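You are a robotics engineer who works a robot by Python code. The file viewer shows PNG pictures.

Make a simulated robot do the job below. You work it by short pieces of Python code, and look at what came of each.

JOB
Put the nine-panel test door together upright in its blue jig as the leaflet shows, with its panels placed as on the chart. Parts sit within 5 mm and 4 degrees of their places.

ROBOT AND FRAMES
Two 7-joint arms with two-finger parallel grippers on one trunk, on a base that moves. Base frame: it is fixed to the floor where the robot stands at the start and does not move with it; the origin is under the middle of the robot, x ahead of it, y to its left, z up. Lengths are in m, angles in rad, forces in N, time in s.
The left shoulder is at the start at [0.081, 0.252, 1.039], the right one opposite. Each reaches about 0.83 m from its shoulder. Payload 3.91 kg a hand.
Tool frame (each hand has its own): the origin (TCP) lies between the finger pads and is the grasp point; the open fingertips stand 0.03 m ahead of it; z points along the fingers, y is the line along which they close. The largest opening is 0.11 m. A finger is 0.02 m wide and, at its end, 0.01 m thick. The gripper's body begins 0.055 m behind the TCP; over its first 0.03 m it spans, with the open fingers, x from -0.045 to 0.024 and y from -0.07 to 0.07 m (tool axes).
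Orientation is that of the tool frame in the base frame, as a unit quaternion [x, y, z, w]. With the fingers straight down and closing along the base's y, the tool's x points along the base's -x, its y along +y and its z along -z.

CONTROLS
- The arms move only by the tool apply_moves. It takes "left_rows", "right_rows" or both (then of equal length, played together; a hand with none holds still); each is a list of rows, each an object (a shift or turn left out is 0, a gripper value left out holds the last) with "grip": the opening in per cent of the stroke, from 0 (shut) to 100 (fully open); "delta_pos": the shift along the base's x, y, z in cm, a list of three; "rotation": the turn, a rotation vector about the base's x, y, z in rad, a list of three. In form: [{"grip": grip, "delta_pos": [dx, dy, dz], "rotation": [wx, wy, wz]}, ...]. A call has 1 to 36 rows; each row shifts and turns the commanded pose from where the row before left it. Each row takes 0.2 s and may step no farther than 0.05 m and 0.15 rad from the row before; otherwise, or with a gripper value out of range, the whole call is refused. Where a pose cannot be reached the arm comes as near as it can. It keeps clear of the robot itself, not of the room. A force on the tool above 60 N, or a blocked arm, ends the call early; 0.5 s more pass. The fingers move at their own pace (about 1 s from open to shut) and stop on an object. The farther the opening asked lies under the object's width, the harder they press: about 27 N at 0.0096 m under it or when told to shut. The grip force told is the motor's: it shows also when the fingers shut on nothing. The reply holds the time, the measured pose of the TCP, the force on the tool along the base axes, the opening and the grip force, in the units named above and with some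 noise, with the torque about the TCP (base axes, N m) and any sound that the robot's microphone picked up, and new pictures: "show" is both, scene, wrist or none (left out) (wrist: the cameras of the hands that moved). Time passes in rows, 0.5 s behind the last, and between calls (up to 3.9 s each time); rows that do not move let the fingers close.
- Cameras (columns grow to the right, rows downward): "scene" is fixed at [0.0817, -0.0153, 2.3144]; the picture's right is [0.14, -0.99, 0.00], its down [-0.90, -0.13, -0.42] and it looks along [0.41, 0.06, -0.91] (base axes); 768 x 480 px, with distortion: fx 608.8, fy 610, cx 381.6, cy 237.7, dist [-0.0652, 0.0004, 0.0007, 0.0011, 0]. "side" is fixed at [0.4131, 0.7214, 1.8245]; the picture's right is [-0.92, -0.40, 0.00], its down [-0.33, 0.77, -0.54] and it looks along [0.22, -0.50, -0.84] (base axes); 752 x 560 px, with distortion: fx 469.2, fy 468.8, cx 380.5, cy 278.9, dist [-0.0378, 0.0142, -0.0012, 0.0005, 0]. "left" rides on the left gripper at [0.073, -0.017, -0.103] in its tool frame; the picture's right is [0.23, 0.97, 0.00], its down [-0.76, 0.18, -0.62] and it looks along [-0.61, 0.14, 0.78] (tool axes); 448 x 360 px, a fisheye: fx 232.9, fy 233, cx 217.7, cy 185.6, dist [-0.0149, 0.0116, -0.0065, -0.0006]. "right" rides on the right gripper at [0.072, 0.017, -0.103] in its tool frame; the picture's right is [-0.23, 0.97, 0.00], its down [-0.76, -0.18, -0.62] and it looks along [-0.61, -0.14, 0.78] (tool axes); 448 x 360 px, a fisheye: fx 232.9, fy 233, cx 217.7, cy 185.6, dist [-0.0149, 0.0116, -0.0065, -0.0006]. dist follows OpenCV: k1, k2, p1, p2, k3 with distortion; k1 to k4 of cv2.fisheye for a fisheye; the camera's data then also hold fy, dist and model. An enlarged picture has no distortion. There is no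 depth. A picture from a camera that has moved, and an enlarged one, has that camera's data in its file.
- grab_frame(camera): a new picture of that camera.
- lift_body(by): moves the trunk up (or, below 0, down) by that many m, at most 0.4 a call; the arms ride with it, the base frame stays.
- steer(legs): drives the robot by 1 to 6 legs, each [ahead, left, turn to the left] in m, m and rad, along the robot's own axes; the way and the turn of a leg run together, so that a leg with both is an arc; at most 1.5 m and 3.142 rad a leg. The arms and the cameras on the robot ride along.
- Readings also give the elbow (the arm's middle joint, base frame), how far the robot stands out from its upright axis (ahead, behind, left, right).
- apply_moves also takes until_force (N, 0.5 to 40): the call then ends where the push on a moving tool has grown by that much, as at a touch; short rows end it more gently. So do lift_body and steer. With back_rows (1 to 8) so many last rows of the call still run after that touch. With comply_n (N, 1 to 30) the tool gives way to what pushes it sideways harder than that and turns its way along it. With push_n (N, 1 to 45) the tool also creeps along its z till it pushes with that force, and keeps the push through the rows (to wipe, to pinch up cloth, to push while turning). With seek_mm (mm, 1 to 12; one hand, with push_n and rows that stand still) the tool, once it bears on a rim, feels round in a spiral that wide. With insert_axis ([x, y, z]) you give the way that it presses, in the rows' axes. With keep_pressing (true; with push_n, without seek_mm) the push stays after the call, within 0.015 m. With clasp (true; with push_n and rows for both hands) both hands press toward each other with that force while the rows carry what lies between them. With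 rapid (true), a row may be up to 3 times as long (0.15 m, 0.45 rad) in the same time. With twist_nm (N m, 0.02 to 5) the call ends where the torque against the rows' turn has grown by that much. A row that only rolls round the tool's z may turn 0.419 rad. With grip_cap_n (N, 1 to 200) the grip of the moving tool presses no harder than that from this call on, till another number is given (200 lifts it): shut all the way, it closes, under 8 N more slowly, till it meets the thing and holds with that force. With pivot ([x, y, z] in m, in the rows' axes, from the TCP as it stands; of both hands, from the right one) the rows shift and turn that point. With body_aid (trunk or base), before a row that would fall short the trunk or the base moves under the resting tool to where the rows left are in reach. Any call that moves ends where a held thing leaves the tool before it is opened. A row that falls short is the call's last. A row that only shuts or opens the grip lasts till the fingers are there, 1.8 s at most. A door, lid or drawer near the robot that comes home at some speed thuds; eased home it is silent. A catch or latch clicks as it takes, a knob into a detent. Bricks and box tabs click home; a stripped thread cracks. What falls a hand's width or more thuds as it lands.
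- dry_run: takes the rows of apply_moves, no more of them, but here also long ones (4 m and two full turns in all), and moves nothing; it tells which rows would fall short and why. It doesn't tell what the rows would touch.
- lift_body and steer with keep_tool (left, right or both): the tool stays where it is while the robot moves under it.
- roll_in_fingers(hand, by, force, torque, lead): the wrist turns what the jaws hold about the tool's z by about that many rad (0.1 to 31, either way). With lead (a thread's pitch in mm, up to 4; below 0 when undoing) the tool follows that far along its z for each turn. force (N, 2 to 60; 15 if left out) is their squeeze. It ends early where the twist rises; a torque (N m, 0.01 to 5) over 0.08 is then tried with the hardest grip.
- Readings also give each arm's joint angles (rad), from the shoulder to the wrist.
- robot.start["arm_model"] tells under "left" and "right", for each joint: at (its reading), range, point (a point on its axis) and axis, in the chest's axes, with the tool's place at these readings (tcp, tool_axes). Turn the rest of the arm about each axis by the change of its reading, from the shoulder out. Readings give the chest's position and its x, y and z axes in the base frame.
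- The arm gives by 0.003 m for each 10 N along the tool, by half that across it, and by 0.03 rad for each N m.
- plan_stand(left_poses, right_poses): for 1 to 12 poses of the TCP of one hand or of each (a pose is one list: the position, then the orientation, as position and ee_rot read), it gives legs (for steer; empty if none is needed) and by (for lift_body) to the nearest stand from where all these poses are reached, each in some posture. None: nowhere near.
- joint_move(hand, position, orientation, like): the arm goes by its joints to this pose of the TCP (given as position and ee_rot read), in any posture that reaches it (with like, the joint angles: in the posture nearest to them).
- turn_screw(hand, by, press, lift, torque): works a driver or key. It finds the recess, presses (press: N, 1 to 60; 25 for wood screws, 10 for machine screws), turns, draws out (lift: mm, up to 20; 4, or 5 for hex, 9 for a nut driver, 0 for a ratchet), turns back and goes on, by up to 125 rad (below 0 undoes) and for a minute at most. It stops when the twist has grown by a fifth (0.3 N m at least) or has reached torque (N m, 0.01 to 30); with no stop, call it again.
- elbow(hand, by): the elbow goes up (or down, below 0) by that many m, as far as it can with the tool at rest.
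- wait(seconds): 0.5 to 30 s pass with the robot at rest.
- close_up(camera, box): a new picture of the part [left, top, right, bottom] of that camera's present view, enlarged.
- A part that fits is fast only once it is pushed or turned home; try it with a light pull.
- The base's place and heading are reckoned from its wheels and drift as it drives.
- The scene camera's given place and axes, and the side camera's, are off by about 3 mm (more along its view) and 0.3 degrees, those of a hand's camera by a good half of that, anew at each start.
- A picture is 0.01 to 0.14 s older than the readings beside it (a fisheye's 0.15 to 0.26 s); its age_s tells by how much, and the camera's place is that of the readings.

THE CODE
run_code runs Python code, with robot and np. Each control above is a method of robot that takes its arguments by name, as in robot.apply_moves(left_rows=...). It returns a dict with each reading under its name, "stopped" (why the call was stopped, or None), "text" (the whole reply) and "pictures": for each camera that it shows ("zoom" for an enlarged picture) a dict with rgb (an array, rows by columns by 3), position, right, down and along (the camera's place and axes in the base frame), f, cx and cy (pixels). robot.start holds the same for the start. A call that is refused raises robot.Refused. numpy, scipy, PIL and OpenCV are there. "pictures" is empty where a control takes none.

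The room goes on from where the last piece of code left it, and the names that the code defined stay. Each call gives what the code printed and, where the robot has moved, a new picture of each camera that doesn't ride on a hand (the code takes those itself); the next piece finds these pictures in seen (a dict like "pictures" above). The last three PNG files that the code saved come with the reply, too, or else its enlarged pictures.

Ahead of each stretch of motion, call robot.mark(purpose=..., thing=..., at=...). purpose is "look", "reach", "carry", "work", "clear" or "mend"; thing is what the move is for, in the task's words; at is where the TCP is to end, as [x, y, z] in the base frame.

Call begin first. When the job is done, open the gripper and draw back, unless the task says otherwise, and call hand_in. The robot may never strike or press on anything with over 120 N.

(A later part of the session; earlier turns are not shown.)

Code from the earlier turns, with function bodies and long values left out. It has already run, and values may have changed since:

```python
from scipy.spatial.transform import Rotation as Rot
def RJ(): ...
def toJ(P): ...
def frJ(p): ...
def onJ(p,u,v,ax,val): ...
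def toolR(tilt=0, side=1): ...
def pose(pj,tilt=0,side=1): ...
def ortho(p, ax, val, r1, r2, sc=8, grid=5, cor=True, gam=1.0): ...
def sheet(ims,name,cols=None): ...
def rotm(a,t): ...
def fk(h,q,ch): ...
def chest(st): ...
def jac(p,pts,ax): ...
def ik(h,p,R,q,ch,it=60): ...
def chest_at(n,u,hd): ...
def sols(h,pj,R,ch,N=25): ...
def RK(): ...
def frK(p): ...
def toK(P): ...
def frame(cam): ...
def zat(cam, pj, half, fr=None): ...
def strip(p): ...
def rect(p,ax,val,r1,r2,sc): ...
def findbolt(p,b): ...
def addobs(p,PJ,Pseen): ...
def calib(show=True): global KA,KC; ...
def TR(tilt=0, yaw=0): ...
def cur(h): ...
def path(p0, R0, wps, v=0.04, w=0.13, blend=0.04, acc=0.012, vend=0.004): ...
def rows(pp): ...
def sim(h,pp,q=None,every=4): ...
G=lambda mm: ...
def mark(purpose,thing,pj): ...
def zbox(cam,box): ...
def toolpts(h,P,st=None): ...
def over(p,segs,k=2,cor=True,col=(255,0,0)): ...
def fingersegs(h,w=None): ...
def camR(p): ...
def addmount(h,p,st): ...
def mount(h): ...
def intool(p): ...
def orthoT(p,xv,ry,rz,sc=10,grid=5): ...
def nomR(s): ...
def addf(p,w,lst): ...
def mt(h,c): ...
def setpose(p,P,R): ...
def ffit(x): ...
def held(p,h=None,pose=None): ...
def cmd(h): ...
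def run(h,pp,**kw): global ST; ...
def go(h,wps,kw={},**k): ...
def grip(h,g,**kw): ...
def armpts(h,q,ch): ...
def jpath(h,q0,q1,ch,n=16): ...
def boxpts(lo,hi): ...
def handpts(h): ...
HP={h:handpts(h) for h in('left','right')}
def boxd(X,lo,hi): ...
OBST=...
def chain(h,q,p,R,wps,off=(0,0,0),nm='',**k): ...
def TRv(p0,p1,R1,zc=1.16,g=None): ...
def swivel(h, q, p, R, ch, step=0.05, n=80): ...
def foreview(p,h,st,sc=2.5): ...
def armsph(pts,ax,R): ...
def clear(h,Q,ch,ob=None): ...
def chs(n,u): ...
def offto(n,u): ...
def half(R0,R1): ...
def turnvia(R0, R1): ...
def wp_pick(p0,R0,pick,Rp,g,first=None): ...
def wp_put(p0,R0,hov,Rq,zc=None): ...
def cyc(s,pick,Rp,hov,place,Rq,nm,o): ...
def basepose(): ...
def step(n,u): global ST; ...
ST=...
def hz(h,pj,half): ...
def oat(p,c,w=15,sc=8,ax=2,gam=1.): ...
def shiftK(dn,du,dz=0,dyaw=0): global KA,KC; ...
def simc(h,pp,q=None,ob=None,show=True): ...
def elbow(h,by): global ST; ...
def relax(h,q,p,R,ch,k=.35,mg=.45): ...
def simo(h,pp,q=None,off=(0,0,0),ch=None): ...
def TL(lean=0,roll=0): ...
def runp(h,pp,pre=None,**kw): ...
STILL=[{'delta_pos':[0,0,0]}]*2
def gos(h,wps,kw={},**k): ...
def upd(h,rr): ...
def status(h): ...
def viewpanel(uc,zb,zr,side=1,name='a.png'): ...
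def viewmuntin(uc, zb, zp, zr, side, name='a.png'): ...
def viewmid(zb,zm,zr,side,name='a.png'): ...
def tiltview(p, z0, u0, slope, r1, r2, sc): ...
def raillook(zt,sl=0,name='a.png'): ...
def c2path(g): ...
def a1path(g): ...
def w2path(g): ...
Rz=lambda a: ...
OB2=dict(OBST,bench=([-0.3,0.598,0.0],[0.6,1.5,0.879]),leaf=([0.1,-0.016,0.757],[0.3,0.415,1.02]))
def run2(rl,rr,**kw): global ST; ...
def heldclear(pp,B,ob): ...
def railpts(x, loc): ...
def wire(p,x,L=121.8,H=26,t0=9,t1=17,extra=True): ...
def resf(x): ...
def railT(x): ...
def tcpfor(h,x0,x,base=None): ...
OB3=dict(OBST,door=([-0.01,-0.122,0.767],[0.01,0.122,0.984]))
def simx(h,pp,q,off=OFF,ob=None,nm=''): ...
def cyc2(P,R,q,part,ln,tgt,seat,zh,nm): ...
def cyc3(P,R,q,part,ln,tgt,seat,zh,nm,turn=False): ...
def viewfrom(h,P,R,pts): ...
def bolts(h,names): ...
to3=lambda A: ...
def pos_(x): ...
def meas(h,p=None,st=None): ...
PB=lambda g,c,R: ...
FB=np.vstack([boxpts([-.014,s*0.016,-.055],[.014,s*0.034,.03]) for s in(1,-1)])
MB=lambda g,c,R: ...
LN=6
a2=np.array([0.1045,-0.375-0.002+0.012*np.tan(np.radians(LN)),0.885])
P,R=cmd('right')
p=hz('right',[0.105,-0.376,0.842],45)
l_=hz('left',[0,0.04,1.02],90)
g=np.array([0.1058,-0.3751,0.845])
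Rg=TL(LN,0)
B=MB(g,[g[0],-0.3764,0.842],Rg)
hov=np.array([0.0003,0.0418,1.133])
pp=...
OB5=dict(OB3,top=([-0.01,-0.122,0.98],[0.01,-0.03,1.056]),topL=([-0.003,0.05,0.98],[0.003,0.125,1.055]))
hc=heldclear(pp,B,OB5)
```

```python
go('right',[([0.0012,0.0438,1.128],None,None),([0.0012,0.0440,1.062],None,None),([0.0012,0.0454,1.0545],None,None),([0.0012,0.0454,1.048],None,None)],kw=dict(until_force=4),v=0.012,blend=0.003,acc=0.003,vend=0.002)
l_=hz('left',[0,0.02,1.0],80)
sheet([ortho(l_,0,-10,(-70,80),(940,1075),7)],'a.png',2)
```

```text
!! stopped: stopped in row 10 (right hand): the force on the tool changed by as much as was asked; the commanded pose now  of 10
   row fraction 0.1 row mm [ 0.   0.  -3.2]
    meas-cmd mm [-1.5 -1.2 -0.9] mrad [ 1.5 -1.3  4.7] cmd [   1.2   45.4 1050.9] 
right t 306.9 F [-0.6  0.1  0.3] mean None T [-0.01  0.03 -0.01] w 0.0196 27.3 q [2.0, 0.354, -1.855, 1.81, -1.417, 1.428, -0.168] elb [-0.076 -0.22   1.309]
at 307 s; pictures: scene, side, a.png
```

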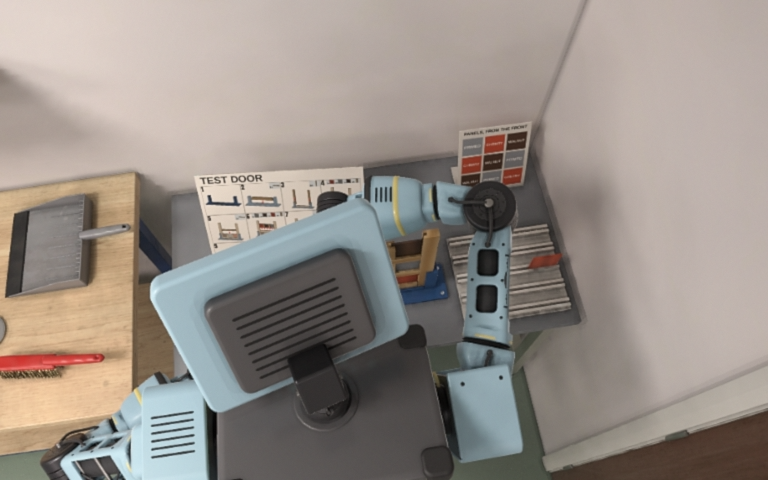

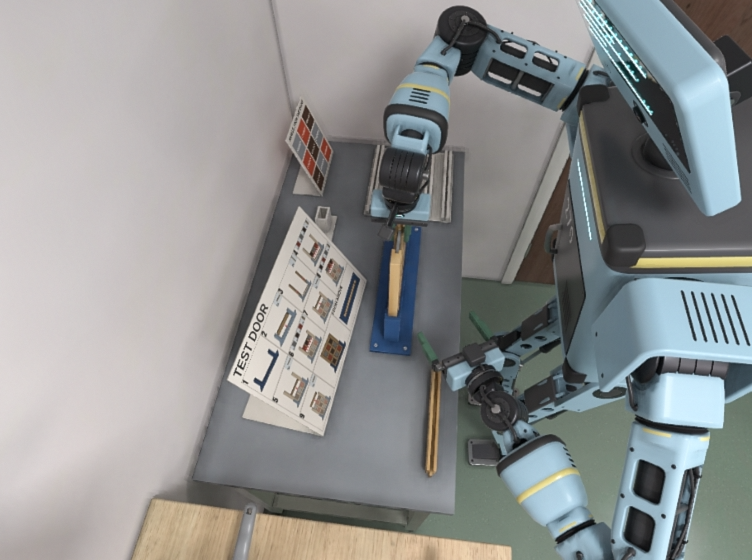

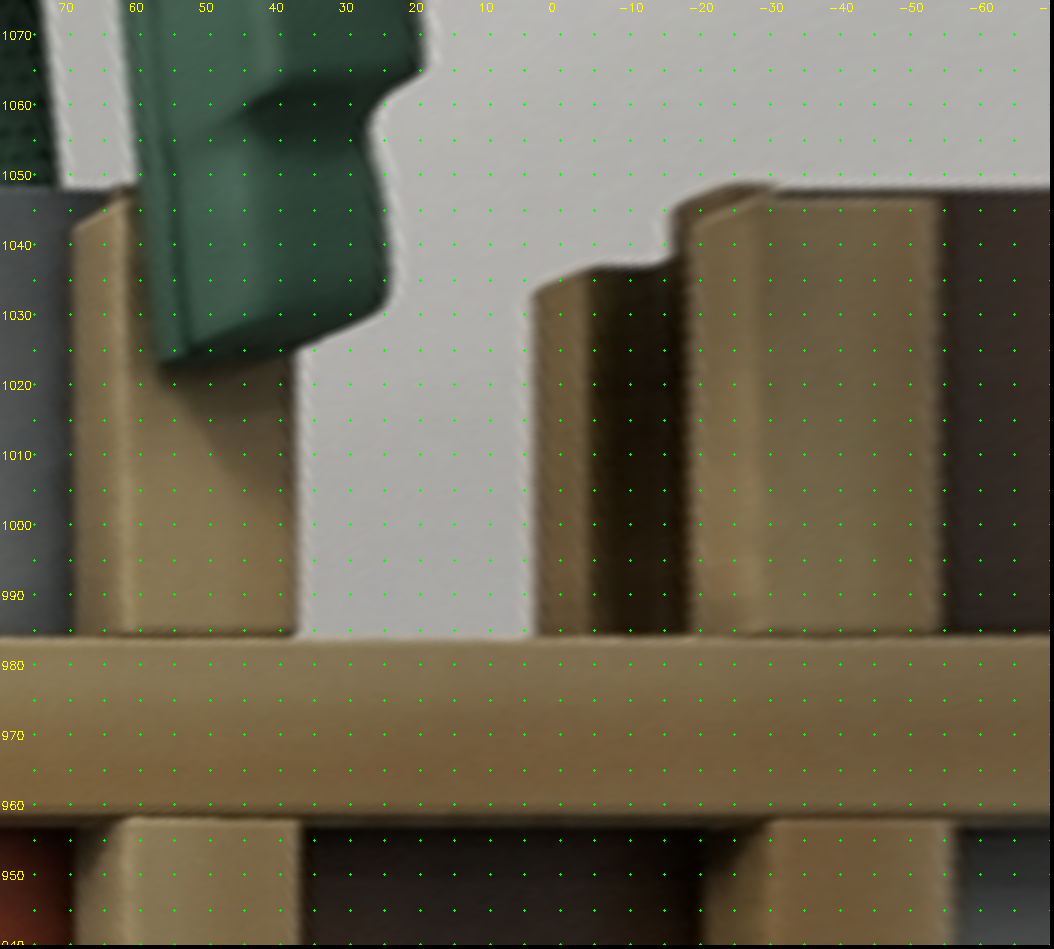

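```python
LN=12
c3=np.array([-0.0055,-0.4707-0.003+0.012*np.tan(np.radians(LN)),0.885])
P,R=cmd('right')
pp=path(P,R,[([0.001,0.044,1.125],R,None),([0.0,-0.10,1.145],None,G(32)),([0.0,-0.25,1.135],None,None),(c3+[0,0.01,.07],TL(LN,0),None),(c3,None,None)],v=0.045,blend=0.04)
OB5=dict(OBST,top=([-0.01,-0.122,0.98],[0.01,-0.03,1.056]))
simc('right',pp); hc=heldclear(pp[3:],FB,OB5); print(hc); print([(p[0]*1000).round(0).tolist() for p in pp[:8]])
assert hc['stR']>=12
mark('reach','cherry panel for the top row (middle)',c3-[0,0,.042])
run('right',[{'grip':G(42)}]+rows(pp)+STILL[:1])
p=hz('right',[-0.005,-0.46,0.843],70); l_=hz('left',[0,0.02,1.0],80)
sheet([ortho(p,2,843,(-523,-423),(-25,15),9),p['rgb'],ortho(l_,0,-10,(-70,80),(975,1075),6)],'a.png',2)
```

```text
n 19 q [ 1.73  1.29 -2.06  1.47 -1.75  1.09 -1.29] elb [-0.27 -0.45  1.22] err 0.000 {'stL': (80, 47), 'stR': (138, 80), 'wall': (37, 47)} end {'stL': (496, 467), 'stR': (215, 186), 'wall': (39, 47)}
{'stL': 88, 'stR': 26, 'wall': 59, 'top': 49}
[[1.0, 45.0, 1051.0], [1.0, 45.0, 1063.0], [1.0, 45.0, 1092.0], [1.0, 24.0, 1125.0], [1.0, -18.0, 1134.0], [0.0, -61.0, 1140.0], [0.0, -104.0, 1143.0], [0.0, -147.0, 1142.0]]
    meas-cmd mm [-0.5  1.4  0.2] mrad [-2.6  0.8  3. ] cmd [  -5.5 -471.1  885. ] 
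right t 311.5 F [ 0.1 -1.1 -0.1] mean None T [ 0.    0.   -0.02] w 0.0313 0.0 q [1.733, 1.272, -2.091, 1.459, -1.747, 1.08, -1.288] elb [-0.269 -0.445  1.226]
at 311 s; pictures: scene, side, a.png
```

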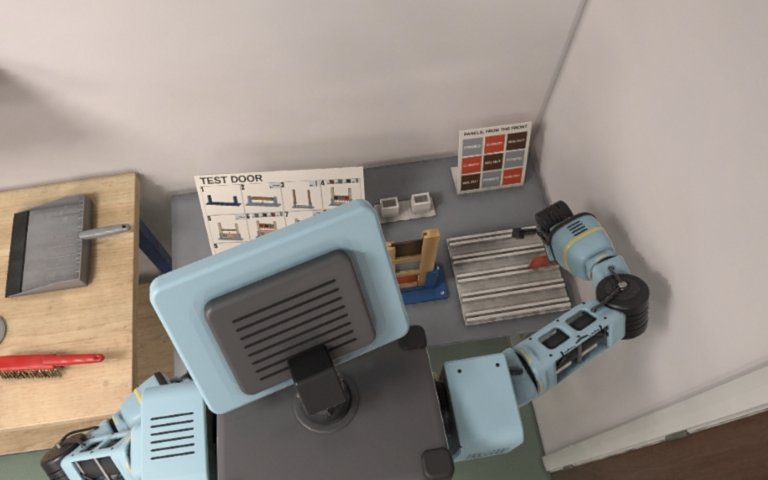

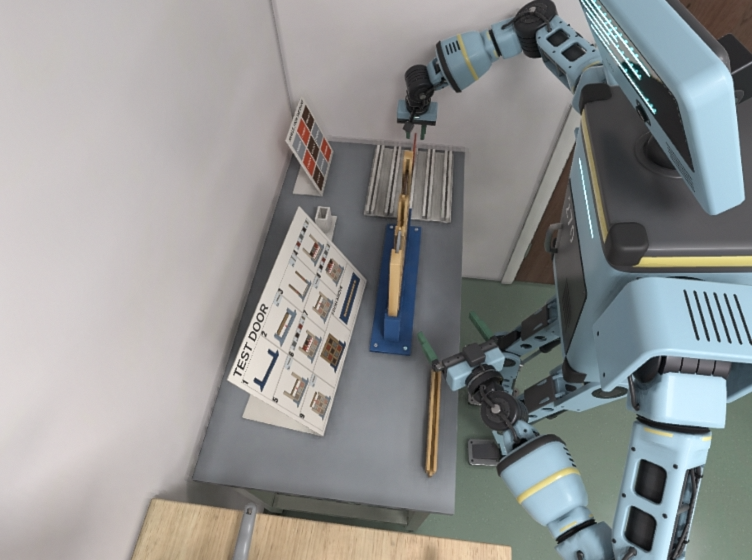

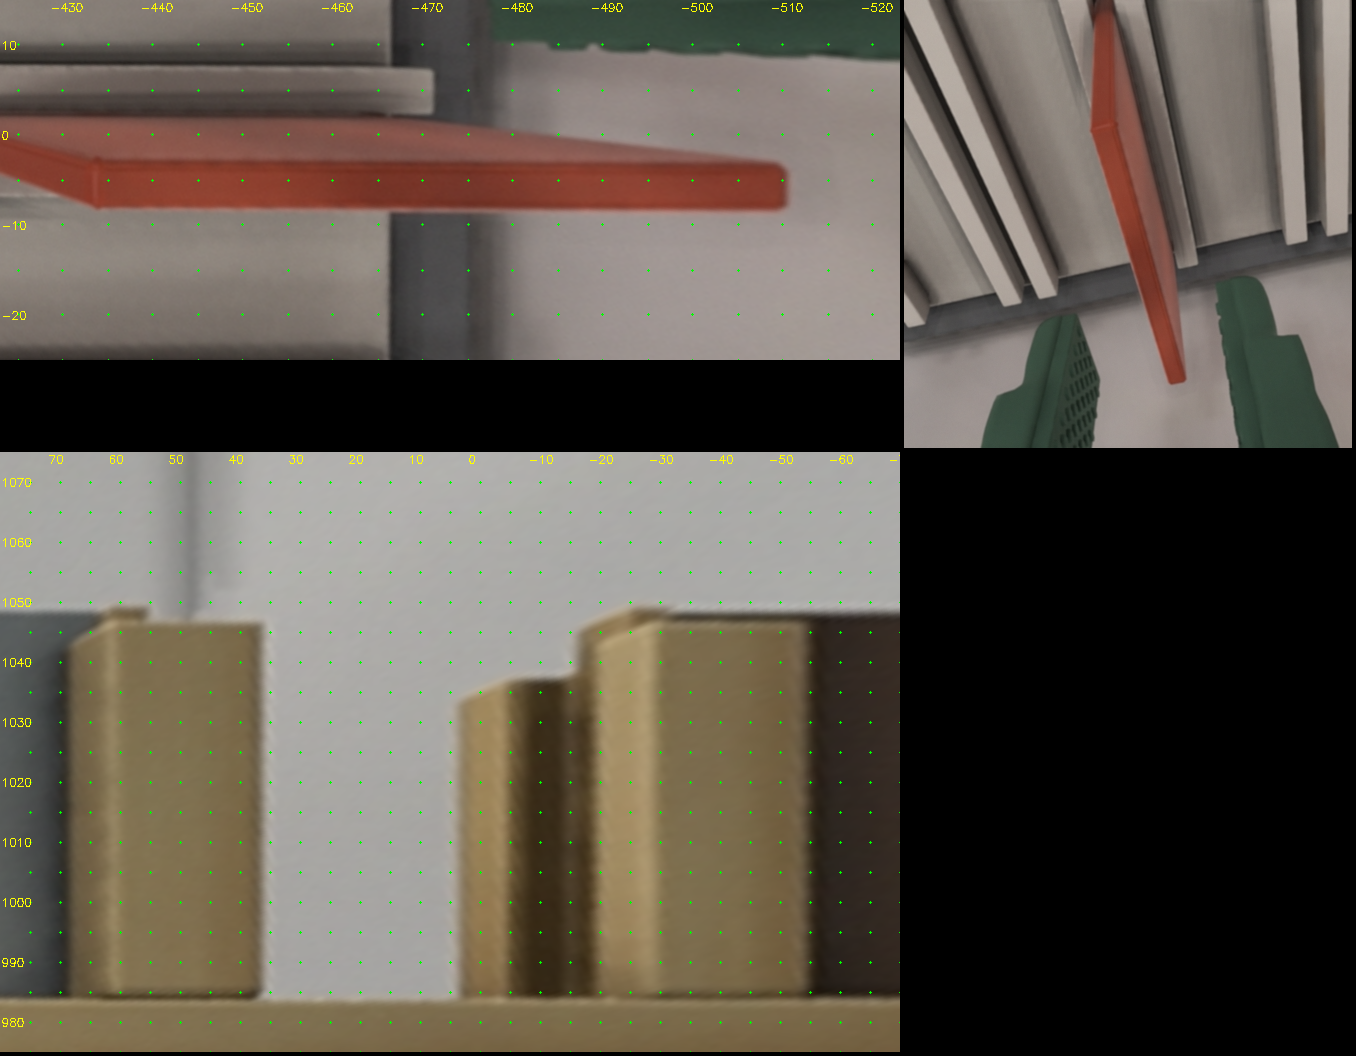

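```python
g=np.array([-0.0056,-0.471,0.843]); Rg=TL(LN,0)
go('right',[(g,None,None)],v=0.025)
grip('right',0)
assert 0.003<ST['right_gripper_width']<0.007
B=PB(g,[g[0],-0.4735,0.843],Rg)
hov=np.array([0.001,-0.0012,1.141])
pp=path(g,Rg,[(g+[0,0,.06],None,None),([-0.002,-0.285,1.19],None,None),([0.001,-0.08,1.195],None,None),(hov+[0,0,.035],None,None),(hov,None,None)],v=0.045,blend=0.04)
OB5=dict(OB3,top=([-0.01,-0.122,0.98],[0.01,-0.03,1.056]),topL=([-0.01,0.03,0.98],[0.01,0.125,1.055]))
simc('right',pp); hc=heldclear(pp,B,OB5); print(hc); assert hc['stR']>20
mark('carry','cherry panel for the top row (middle)',[0,-0.001,1.054])
run('right',rows(pp)+STILL)
viewmid(1062.5,1047,984,1)
```

```text
meas-cmd mm [-1.4 -1.4  0.9] mrad [-3.  -2.   3.3] cmd [  -5.6 -471.   843. ] 
right t 312.5 F [ 0.3 -0.9  0.4] mean None T [-0.01  0.01  0.02] w 0.0313 0.0 q [1.686, 1.211, -2.161, 1.391, -1.723, 0.96, -1.271] elb [-0.25  -0.435  1.211]
    meas-cmd mm [-1.1 -1.2  0.7] mrad [-1.8 -3.3  6.3] cmd [  -5.6 -471.   843. ] 
right t 313.0 F [0.6 0.  0. ] mean [-0.05, 0.21, 0.43] T [ 0.03 -0.02 -0.01] w 0.0054 27.3 q [1.684, 1.211, -2.161, 1.391, -1.723, 0.958, -1.269] elb [-0.25  -0.435  1.211]
  n 19 q [ 2.3   0.42 -1.96  1.84 -1.19  1.51 -0.29] elb [-0.11 -0.24  1.39] err 0.000 {'stL': (172, 126), 'stR': (170, 102), 'wall': (40, 47)} end {'stL': (172, 126), 'stR': (202, 149), 'wall': (247, 517)}
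{'stL': 85, 'stR': 28, 'wall': 37, 'door': 76, 'top': 4, 'topL': 6}
    meas-cmd mm [-0.8 -0.2  1.3] mrad [-1.8 -3.3  6.3] cmd [   1.    -1.2 1141. ] 
right t 317.4 F [0.1 1.  0.2] mean [0.26, 0.07, -0.63] T [-0.   -0.01  0.02] w 0.0053 27.7 q [2.159, 0.436, -1.799, 1.824, -1.286, 1.639, -0.251] elb [-0.096 -0.247  1.361]
at 317 s; pictures: scene, side, a.png
```

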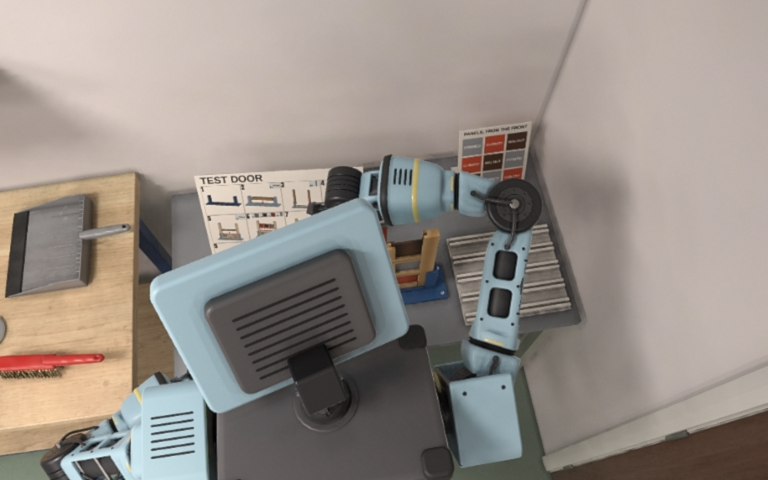

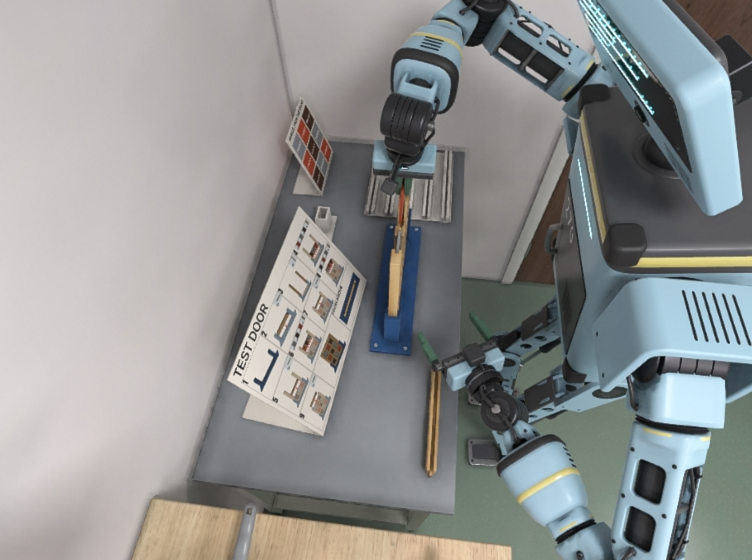

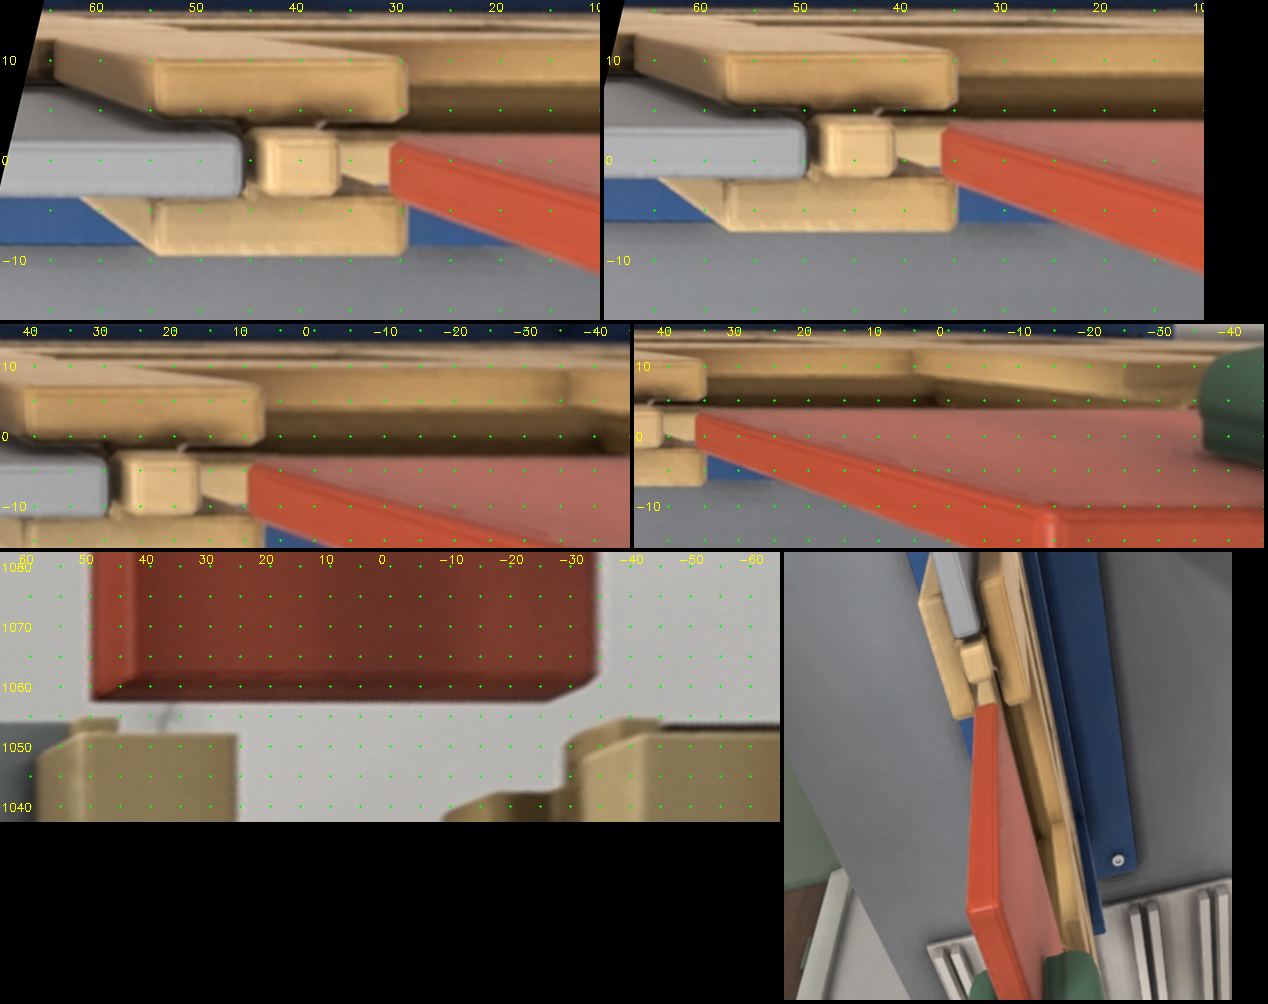

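```python
go('right',[([0.0003,-0.0008,1.136],None,None),([0.0003,-0.0008,1.051],None,None)],kw=dict(until_force=4),v=0.012,blend=0.003,acc=0.003,vend=0.002)
l_=hz('left',[0,0.03,1.02],95); p=hz('right',[0,0.04,1.05],70)
sheet([ortho(l_,0,-10,(-160,160),(940,1095),4),ortho(p,2,1054,(10,90),(-16,16),9)],'a.png',1)
# the top rail on the table
d1=zat('side',[-0.1146,0.3458,0.78],65); sheet([ortho(d1,2,793.5,(205,490),(-140,-90),5),d1['rgb']],'b.png',1)
```

```text
!! stopped: stopped in row 10 (right hand): the force on the tool changed by as much as was asked; the commanded pose now  of 10
   row fraction -0.2 row mm [ 0.   0.  -3.4]
    meas-cmd mm [-0.6 -0.2 -0.1] mrad [-1.8 -3.3  6.3] cmd [   0.3   -0.8 1055.1] 
right t 321.9 F [0.5 0.7 0.9] mean None T [ 0.02  0.03 -0.04] w 0.0053 26.7 q [2.014, 0.428, -1.881, 1.859, -1.445, 1.52, -0.194] elb [-0.082 -0.242  1.313]
at 322 s; pictures: scene, side, a.png, b.png
```

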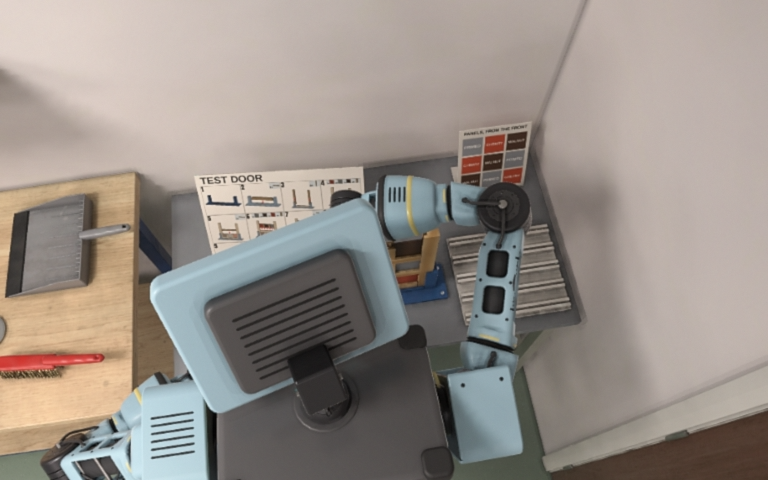

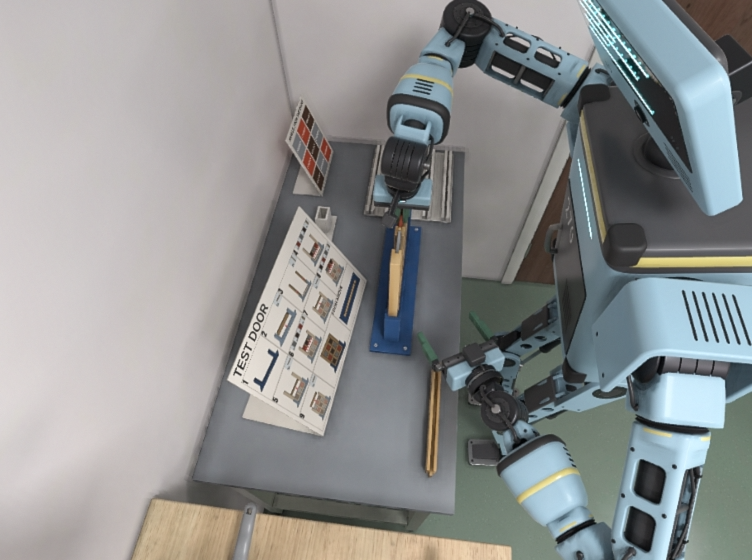

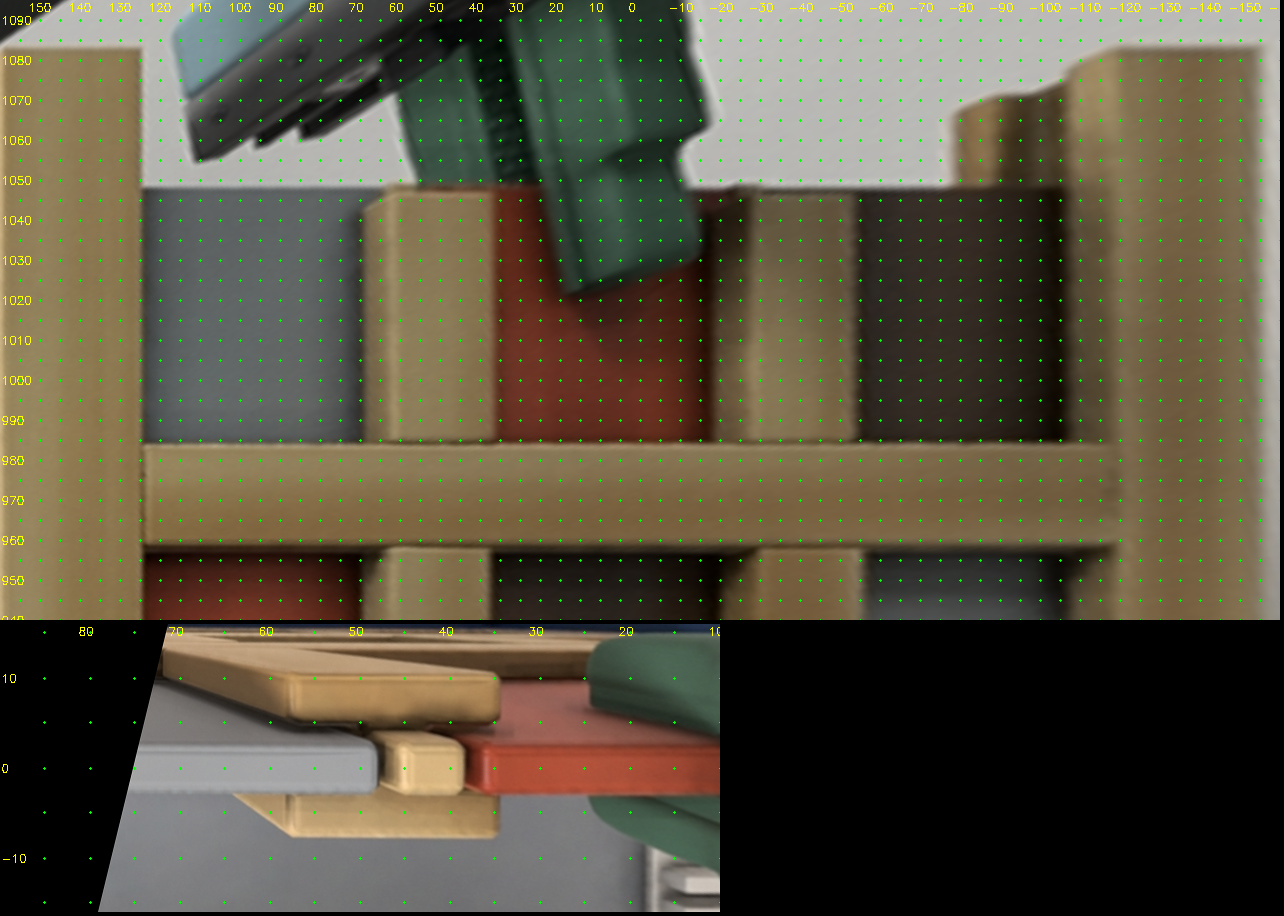

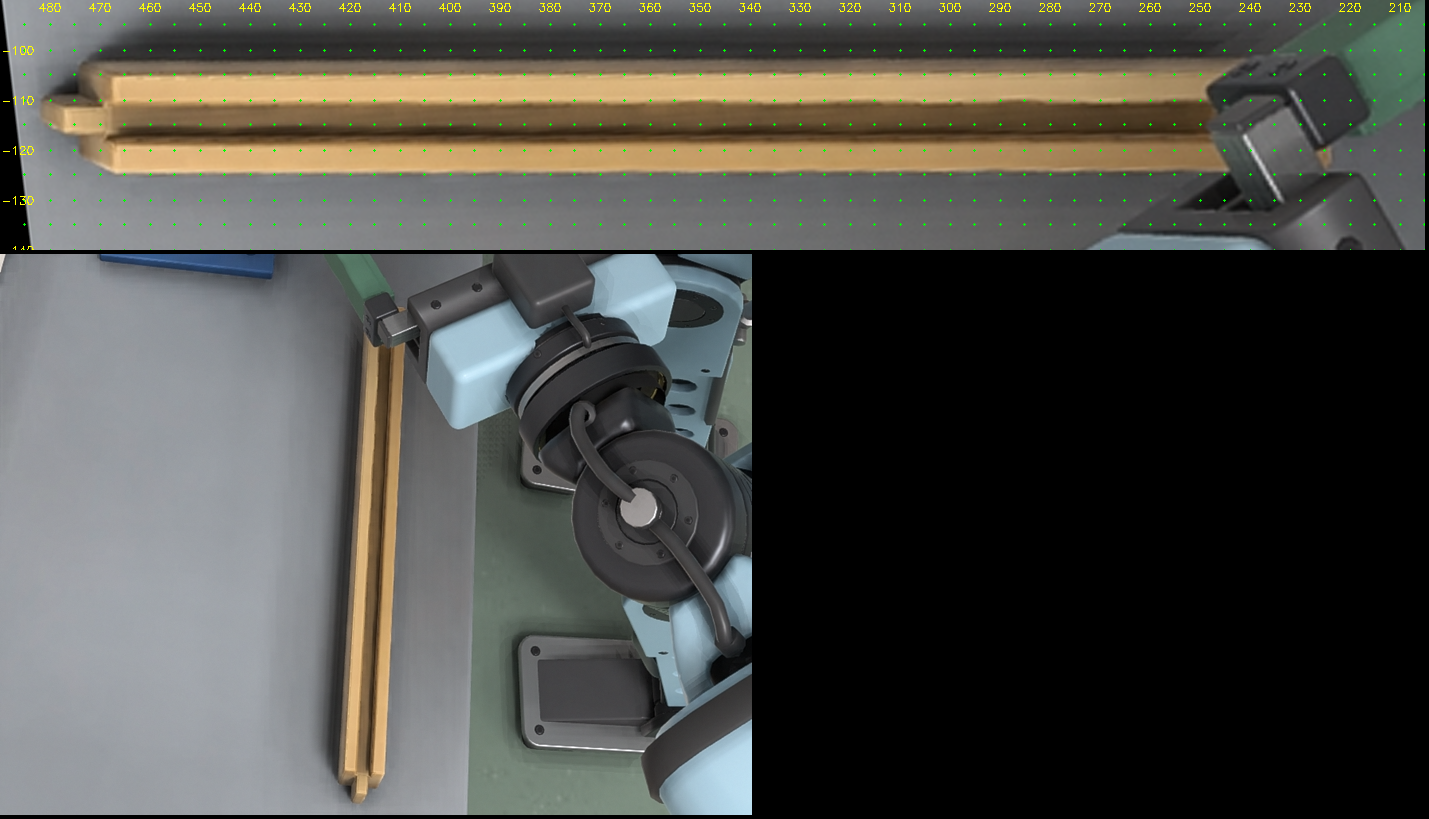

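```python
Rn=lambda a: Rot.from_euler('x',-a,degrees=True).as_matrix()
L1=8; L2=8; HC=np.array([-0.04,0.09,1.26])
c3r=np.array([-0.1146,0.3458,0.7755])          # the rail's middle on the table
g3=c3r+[0,0.044,0.0245]; Rg3=TR(L1,0)
RBL=(boxpts([-.01,-.130,-.018],[.01,.130,.018])+c3r-g3)@Rg3
gH=HC+Rn(90)@(g3-c3r); RHL=Rn(90)@Rg3
dR=np.array([0,0.002,0.0235])                 # right TCP from the rail's middle, rail level and groove down
gR=HC+Rn(-90)@dR; RHR=Rn(-90)@TL(L2,0); pre=gR+[0,-0.05,0]
RBR=(boxpts([-.01,-.130,-.018],[.01,.130,.018])-dR)@TL(L2,0)
DOOR={'door':([-0.01,-0.159,0.767],[0.01,0.159,1.084]),'wall':OBST['wall'],'bench':OB2['bench'],'table':([-0.172,-0.55,0.7],[0.4,0.54,0.7575])}
Z3=(0,0,0)
P,R=cmd('right')
pr1=path(P,R,[(P+[0,0,.07],R,None),([-0.02,-0.03,1.2],TL(-30,0),G(44)),(pre,RHR,None)],v=0.045,blend=0.04); qr=simx('right',pr1,None,Z3,DOOR,'R to pre')
pl1=path(*cmd('left'),[([-0.117,0.36,0.92],TR(20,5),G(44)),(g3+[0,0,.07],Rg3,None),(g3+[0,0,.042],None,None)],v=0.045,blend=0.04); ql=simx('left',pl1,None,Z3,DOOR,'L to R3')
ql=simx('left',path(g3+[0,0,.042],Rg3,[(g3,None,None)]),ql,Z3,DOOR,'L down')
pl2=path(g3,Rg3,[(g3+[0,0,.07],Rg3,None),([-0.105,0.33,1.05],TR(L1+50,0),None),([-0.06,0.22,1.20],TR(L1+86,0),None),(gH,RHL,None)],v=0.045,blend=0.05); ql2=simx('left',pl2,ql,Z3,DOOR,'L up')
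print(simo('left',pl2,ql)[0][:,4].round(2)); print('rail',heldclear(pl2[3:],RBL,DOOR))
from scipy.spatial import cKDTree
def hpts(h,p,R,w=0.044): return p+np.vstack([HP[h],boxpts([-.014,w/2,-.055],[.014,w/2+.018,.03]),boxpts([-.014,-w/2-.018,-.055],[.014,-w/2,.03])])@R.T
print('rail to right hand',min(cKDTree(hpts('right',pre,RHR)).query(p+RBL@R.T)[0].min() for p,R,_ in pl2).round(3))
qr2=simx('right',path(pre,RHR,[(gR,None,None)]),qr,Z3,DOOR,'R in'); print('hands',cKDTree(hpts('right',gR,RHR)).query(hpts('left',gH,RHL,.02))[0].min().round(3))
hovR=np.array([0.0003,-0.001,1.137]); RHV=Rn(2)@TL(L2,0)
pr3=path(gR,RHR,[(gR+[0.005,-0.04,0],TL(L2-80,0),None),([-0.008,0.0,1.225],TL(L2-25,0),None),(hovR+[0,0,.03],RHV,None),(hovR,None,None)],v=0.045,blend=0.04); qr3=simx('right',pr3,qr2,Z3,DOOR,'R place'); print('rail',heldclear(pr3[:-2],RBR,DOOR))
PK2=np.array([-0.085,0.31,1.10]); RP2=TR(85,26)
pl3=path(gH,RHL,[(gH+[0,0.07,0],RHL,G(110)),(PK2,RP2,None)],v=0.045,blend=0.04); ql3=simx('left',pl3,ql2,Z3,DOOR,'L away')
print([cKDTree(hpts('left',*pl3[min(i+2,len(pl3)-1)][:2],.11 if i>1 else .044)).query(p+RBR@R.T)[0].min().round(3) for i,(p,R,_) in enumerate(pr3)])
uv,c=viewfrom('left',PK2,RP2,np.array([[0,.125,1.06],[0,.125,1.13],[0,-.125,1.06],[0,-.125,1.14],[0,0,.8]])); print(c.round(3),uv.round(0).tolist())
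```

```text
R to pre n 17 q [ 1.63  1.11 -1.27  2.16 -0.48  0.61 -1.02] min [ 1.87  0.61 -1.02] max [ 2.16 -0.48  1.56 -0.18] err 0.000 {'door': (65, 19), 'wall': (76, 413), 'bench': (607, 540), 'table': (391, 346)}
L to R3 n 14 q [ 1.65  1.06 -2.22  2.17  1.09 -0.88 -0.32] min [ 2.17 -0.88 -0.32] max [ 2.39  1.28 -0.05  1.03] err 0.000 {'door': (224, 168), 'wall': (859, 788), 'bench': (103, 104), 'table': (180, 120)}
L down n 3 q [ 1.47  1.03 -2.13  2.07  1.02 -0.85 -0.33] min [ 2.07 -0.88 -0.33] max [ 2.17  1.09 -0.85 -0.32] err 0.000 {'door': (228, 196), 'wall': (917, 903), 'bench': (128, 95), 'table': (138, 93)}
L up n 19 q [ 1.21  0.75 -1.11  2.14  2.5  -0.33 -1.17] min [ 2.07 -0.99 -1.54] max [ 2.29  2.84 -0.33 -0.33] err 0.000 {'door': (106, 46), 'wall': (761, 716), 'bench': (128, 95), 'table': (138, 93)}
[1.02 1.04 1.08 1.17 1.31 1.46 1.63 1.81 2.   2.18 2.36 2.53 2.69 2.84 2.83 2.81 2.7  2.61 2.54 2.5 ]
rail {'door': 47, 'wall': 623, 'bench': 126, 'table': 73}
rail to right hand 0.029
R in n 4 q [ 1.71  0.98 -1.36  2.17 -0.58  0.48 -0.91] min [ 2.16  0.48 -1.02] max [ 2.17 -0.48  0.61 -0.91] err 0.000 {'door': (141, 141), 'wall': (76, 437), 'bench': (738, 685), 'table': (393, 467)}
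hands 0.013
R place n 16 q [ 2.3   0.43 -1.98  1.86 -1.19  1.46 -0.29] min [ 1.84  0.48 -0.91] max [ 2.17 -0.58  1.53 -0.29] err 0.000 {'door': (141, 102), 'wall': (92, 440), 'bench': (654, 586), 'table': (399, 429)}
rail {'door': 29, 'wall': 416, 'bench': 530, 'table': 355}
L away n 9 q [-0.13  1.3  -0.08  2.43  2.53 -0.28 -1.46] min [ 2.14 -0.52 -1.47] max [ 2.43  2.57 -0.28 -1.15] err 0.000 {'door': (106, 46), 'wall': (761, 716), 'bench': (142, 208), 'table': (273, 250)}
[np.float64(0.02), np.float64(0.059), np.float64(0.123), np.float64(0.169), np.float64(0.202), np.float64(0.228), np.float64(0.244), np.float64(0.245), np.float64(0.233), np.float64(0.218), np.float64(0.203), np.float64(0.189), np.float64(0.177), np.float64(0.172), np.float64(0.173), np.float64(0.173), np.float64(0.172)]
[-0.146  0.401  1.037] [[216.0, 67.0], [205.0, 116.0], [166.0, 51.0], [160.0, 85.0], [218.0, -68.0]]
at 322 s; pictures: none, as the robot has not moved
```

```python
for L1,TH,HC in((0,90,[-0.04,0.09,1.26]),(-8,90,[-0.04,0.09,1.26]),(0,78,[-0.04,0.09,1.26]),(0,80,[-0.02,0.08,1.265])):
    HC=np.array(HC); g3=c3r+[0,0.044,0.0245]; Rg3=TR(L1,0)
    gH=HC+Rn(TH)@(g3-c3r); RHL=Rn(TH)@Rg3
    gR=HC+Rn(TH-180)@dR; RHR=Rn(TH-180)@TL(L2,0); pre=gR-0.05*RHR[:,2]
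    print(L1,TH,HC)
    pl1=path(*cmd('left'),[([-0.117,0.36,0.92],TR(L1+12,5),G(44)),(g3+[0,0,.07],Rg3,None),(g3,None,None)],v=0.045,blend=0.04); ql=simx('left',pl1,None,Z3,DOOR,' L to R3')
    pl2=path(g3,Rg3,[(g3+[0,0,.07],Rg3,None),([-0.10,0.32,1.05],Rn(TH*.5)@Rg3,None),([-0.055,0.21,1.20],Rn(TH*.92)@Rg3,None),(gH,RHL,None)],v=0.045,blend=0.05); ql2=simx('left',pl2,ql,Z3,DOOR,' L up')
    pr1=path(P,R,[(P+[0,0,.07],R,None),([-0.02,-0.03,1.2],TL(-30,0),G(44)),(pre,RHR,None),(gR,None,None)],v=0.045,blend=0.04); qr=simx('right',pr1,None,Z3,DOOR,' R')
    pl3=path(gH,RHL,[(gH-0.07*RHL[:,2],RHL,G(110)),(PK2,RP2,None)],v=0.045,blend=0.04); ql3=simx('left',pl3,ql2,Z3,DOOR,' L away')
```

```text
0 90 [-0.04  0.09  1.26]
 L to R3 n 16 q [ 1.53  0.94 -2.21  2.08  0.96 -0.97 -0.19] min [ 2.08 -1.   -0.19] max [ 2.42  1.22 -0.05  1.03] err 0.000 {'door': (207, 168), 'wall': (859, 788), 'bench': (103, 108), 'table': (139, 97)}
 L up n 18 q [ 1.45  0.8  -1.31  2.15  2.49 -0.3  -1.06] min [ 2.08 -1.11 -1.23] max [ 2.34  2.67 -0.3  -0.19] err 0.000 {'door': (122, 63), 'wall': (762, 720), 'bench': (145, 108), 'table': (139, 97)}
 R n 18 q [ 1.7   0.98 -1.36  2.17 -0.59  0.48 -0.91] min [ 1.87  0.48 -0.97] max [ 2.17 -0.52  1.56 -0.18] err 0.000 {'door': (65, 19), 'wall': (78, 413), 'bench': (607, 540), 'table': (391, 346)}
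 L away n 8 q [-0.1   1.35 -0.13  2.43  2.74 -0.25 -1.65] min [ 2.15 -0.46 -1.67] max [ 2.43  2.78 -0.25 -1.05] err 0.000 {'door': (122, 63), 'wall': (762, 720), 'bench': (186, 208), 'table': (301, 250)}
-8 90 [-0.04  0.09  1.26]
 L to R3 n 17 q [ 1.47  0.88 -2.13  2.08  0.93 -1.16 -0.13] min [ 2.08 -1.22 -0.13] max [ 2.44  1.19 -0.05  1.02] err 0.000 {'door': (181, 166), 'wall': (859, 788), 'bench': (103, 124), 'table': (138, 90)}
 L up n 18 q [ 1.63  0.81 -1.43  2.15  2.34 -0.33 -0.82] min [ 2.08 -1.29 -0.95] max [ 2.36  2.45 -0.33 -0.13] err 0.000 {'door': (137, 80), 'wall': (761, 713), 'bench': (156, 124), 'table': (138, 90)}
 R n 18 q [ 1.7   0.98 -1.36  2.17 -0.59  0.48 -0.91] min [ 1.87  0.48 -0.97] max [ 2.17 -0.52  1.56 -0.18] err 0.000 {'door': (65, 19), 'wall': (78, 413), 'bench': (607, 540), 'table': (391, 346)}
 L away n 9 q [-0.11  1.35 -0.13  2.43  2.73 -0.25 -1.65] min [ 2.15 -0.5  -1.67] max [ 2.43  2.81 -0.24 -0.82] err 0.000 {'door': (137, 80), 'wall': (761, 713), 'bench': (186, 208), 'table': (301, 250)}
0 78 [-0.04  0.09  1.26]
 L to R3 n 16 q [ 1.53  0.94 -2.21  2.08  0.96 -0.97 -0.19] min [ 2.08 -1.   -0.19] max [ 2.42  1.22 -0.05  1.03] err 0.000 {'door': (207, 168), 'wall': (859, 788), 'bench': (103, 108), 'table': (139, 97)}
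 L up n 16 q [ 1.74  0.84 -1.49  2.15  2.35 -0.37 -0.77] min [ 2.08 -1.11 -0.9 ] max [ 2.35  2.43 -0.37 -0.19] err 0.000 {'door': (154, 99), 'wall': (768, 718), 'bench': (145, 108), 'table': (139, 97)}
 R n 20 q [ 1.46  0.97 -1.22  2.18 -0.32  0.41 -1.28] min [ 1.87  0.41 -1.32] max [ 2.18 -0.28  1.56 -0.18] err 0.000 {'door': (65, 19), 'wall': (74, 410), 'bench': (607, 540), 'table': (351, 346)}
 L away n 9 q [-0.11  1.35 -0.13  2.43  2.73 -0.25 -1.64] min [ 2.15 -0.53 -1.67] max [ 2.43  2.81 -0.24 -0.77] err 0.000 {'door': (154, 99), 'wall': (768, 718), 'bench': (186, 208), 'table': (301, 250)}
0 80 [-0.02   0.08   1.265]
 L to R3 n 16 q [ 1.53  0.94 -2.21  2.08  0.96 -0.97 -0.19] min [ 2.08 -1.   -0.19] max [ 2.42  1.22 -0.05  1.03] err 0.000 {'door': (207, 168), 'wall': (859, 788), 'bench': (103, 108), 'table': (139, 97)}
 L up n 17 q [ 1.69  0.78 -1.44  2.07  2.38 -0.39 -0.82] min [ 2.07 -1.12 -0.97] max [ 2.35  2.48 -0.39 -0.19] err 0.000 {'door': (146, 85), 'wall': (757, 709), 'bench': (145, 108), 'table': (139, 97)}
 R n 20 q [ 1.51  0.97 -1.23  2.1  -0.34  0.48 -1.24] min [ 1.87  0.48 -1.27] max [ 2.1  -0.29  1.57 -0.18] err 0.000 {'door': (65, 19), 'wall': (76, 406), 'bench': (607, 540), 'table': (361, 346)}
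 L away n 9 q [-0.1   1.35 -0.13  2.43  2.73 -0.25 -1.65] min [ 2.07 -0.53 -1.66] max [ 2.43  2.81 -0.23 -0.82] err 0.000 {'door': (146, 85), 'wall': (757, 709), 'bench': (186, 208), 'table': (301, 250)}
at 322 s; pictures: none, as the robot has not moved
```

```python
L1=0; TH=80; HC=np.array([-0.025,0.08,1.262]); g3=c3r+[0,0.046,0.0245]; Rg3=TR(L1,0)
RBL=(boxpts([-.01,-.130,-.018],[.01,.130,.018])+c3r-g3)@Rg3
gH=HC+Rn(TH)@(g3-c3r); RHL=Rn(TH)@Rg3
gR=HC+Rn(TH-180)@dR; RHR=Rn(TH-180)@TL(L2,0); pre=gR-0.05*RHR[:,2]
pl1=path(*cmd('left'),[([-0.117,0.365,0.92],TR(L1+14,5),G(44)),(g3+[0,0,.07],Rg3,None),(g3+[0,0,.042],None,None)],v=0.045,blend=0.04); ql=simx('left',pl1,None,Z3,DOOR,' L to R3')
ql=simx('left',path(g3+[0,0,.042],Rg3,[(g3,None,None)]),ql,Z3,DOOR,'L down')
def upL(g3): return path(g3,Rg3,[(g3+[0,0,.07],Rg3,None),([-0.10,0.325,1.05],Rn(TH*.55)@Rg3,None),([-0.045,0.21,1.20],Rn(TH*.95)@Rg3,None),(gH,RHL,None)],v=0.045,blend=0.05)
pl2=upL(g3); ql2=simx('left',pl2,ql,Z3,DOOR,' L up'); print('rail',heldclear(pl2[3:],RBL,DOOR))
pr1=path(P,R,[(P+[0,0,.07],R,None),([-0.012,-0.03,1.2],TL(-30,0),G(44)),(pre,RHR,None)],v=0.045,blend=0.04); qr=simx('right',pr1,None,Z3,DOOR,' R')
print([(p[0]*1000).round(0).tolist() for p in pr1[:7]],heldclear(pr1[3:],FB,dict(OBST,top=([-0.01,-0.122,0.98],[0.01,0.123,1.056]))))
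print('rail to right hand',min(cKDTree(hpts('right',pre,RHR)).query(p+RBL@R_.T)[0].min() for p,R_,_ in pl2).round(3),'hands',cKDTree(hpts('right',gR,RHR)).query(hpts('left',gH,RHL,.02))[0].min().round(3))
for PK2,RP2 in((np.array([-0.08,0.31,1.13]),TR(75,20)),(np.array([-0.09,0.30,1.12]),TR(70,22)),(np.array([-0.09,0.33,1.10]),TR(78,18))):
    pl3=path(gH,RHL,[(gH-0.07*RHL[:,2],RHL,G(110)),(PK2,RP2,None)],v=0.045,blend=0.04); ql3=simx('left',pl3,ql2,Z3,DOOR,' L away')
    uv,c=viewfrom('left',PK2,RP2,np.array([[0,.125,1.06],[0,.125,1.13],[0,-.125,1.06],[0,-.125,1.14],[0,0,.9]])); print(c.round(3),uv.round(0).tolist())
print(robot.dry_run(right_rows=rows(pr1))['text'][:300]); print(robot.dry_run(left_rows=rows(pl1)+rows(path(g3+[0,0,.042],Rg3,[(g3,None,None)]))+rows(pl2))['text'][:300])
```

```text
L to R3 n 15 q [ 1.66  0.99 -2.23  2.18  1.04 -1.02 -0.2 ] min [ 2.18 -1.02 -0.21] max [ 2.41  1.23 -0.05  1.03] err 0.000 {'door': (211, 168), 'wall': (859, 788), 'bench': (103, 119), 'table': (181, 120)}
L down n 3 q [ 1.48  0.96 -2.13  2.08  0.96 -1.   -0.22] min [ 2.08 -1.02 -0.22] max [ 2.18  1.04 -1.   -0.2 ] err 0.000 {'door': (211, 188), 'wall': (898, 895), 'bench': (142, 106), 'table': (139, 97)}
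 L up n 17 q [ 1.69  0.79 -1.46  2.09  2.38 -0.37 -0.83] min [ 2.08 -1.13 -1.04] max [ 2.34  2.53 -0.37 -0.22] err 0.000 {'door': (142, 82), 'wall': (758, 709), 'bench': (142, 106), 'table': (139, 97)}
rail {'door': 36, 'wall': 590, 'bench': 127, 'table': 76}
 R n 19 q [ 1.43  1.1  -1.16  2.11 -0.26  0.61 -1.31] min [ 1.87  0.61 -1.31] max [ 2.11 -0.26  1.57 -0.18] err 0.000 {'door': (65, 19), 'wall': (75, 406), 'bench': (607, 540), 'table': (363, 346)}
[[0.0, -1.0, 1055.0], [0.0, -1.0, 1067.0], [0.0, -1.0, 1095.0], [-1.0, -5.0, 1128.0], [-3.0, -8.0, 1141.0], [-4.0, -12.0, 1154.0], [-7.0, -17.0, 1167.0]] {'stL': 118, 'stR': 99, 'wall': 482, 'top': 40}
rail to right hand 0.031 hands 0.019
 L away n 8 q [ 1.2   1.54 -1.26  2.43  2.56 -0.33 -1.26] min [ 2.09 -0.53 -1.26] max [ 2.43  2.56 -0.33 -0.83] err 0.000 {'door': (142, 82), 'wall': (758, 709), 'bench': (248, 236), 'table': (365, 299)}
[-0.135  0.415  1.087] [[228.0, 74.0], [216.0, 123.0], [181.0, 73.0], [174.0, 106.0], [217.0, -4.0]]
 L away n 8 q [ 1.47  1.53 -1.53  2.5   2.09 -0.29 -0.77] min [ 2.09 -0.52 -0.88] max [ 2.5   2.42 -0.29 -0.77] err 0.000 {'door': (142, 82), 'wall': (758, 709), 'bench': (253, 243), 'table': (367, 299)}
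[-0.149  0.406  1.088] [[227.0, 94.0], [216.0, 144.0], [176.0, 92.0], [169.0, 126.0], [213.0, 15.0]]
 L away n 9 q [-0.28  1.5   0.1   2.37  2.77 -0.44 -1.61] min [ 2.09 -0.54 -1.67] max [ 2.37  2.86 -0.37 -0.83] err 0.000 {'door': (142, 82), 'wall': (758, 709), 'bench': (214, 195), 'table': (324, 263)}
[-0.14   0.435  1.051] [[230.0, 88.0], [219.0, 134.0], [189.0, 77.0], [182.0, 109.0], [223.0, 5.0]]
every row is in reach
every row is in reach
at 322 s; pictures: scene, side
```

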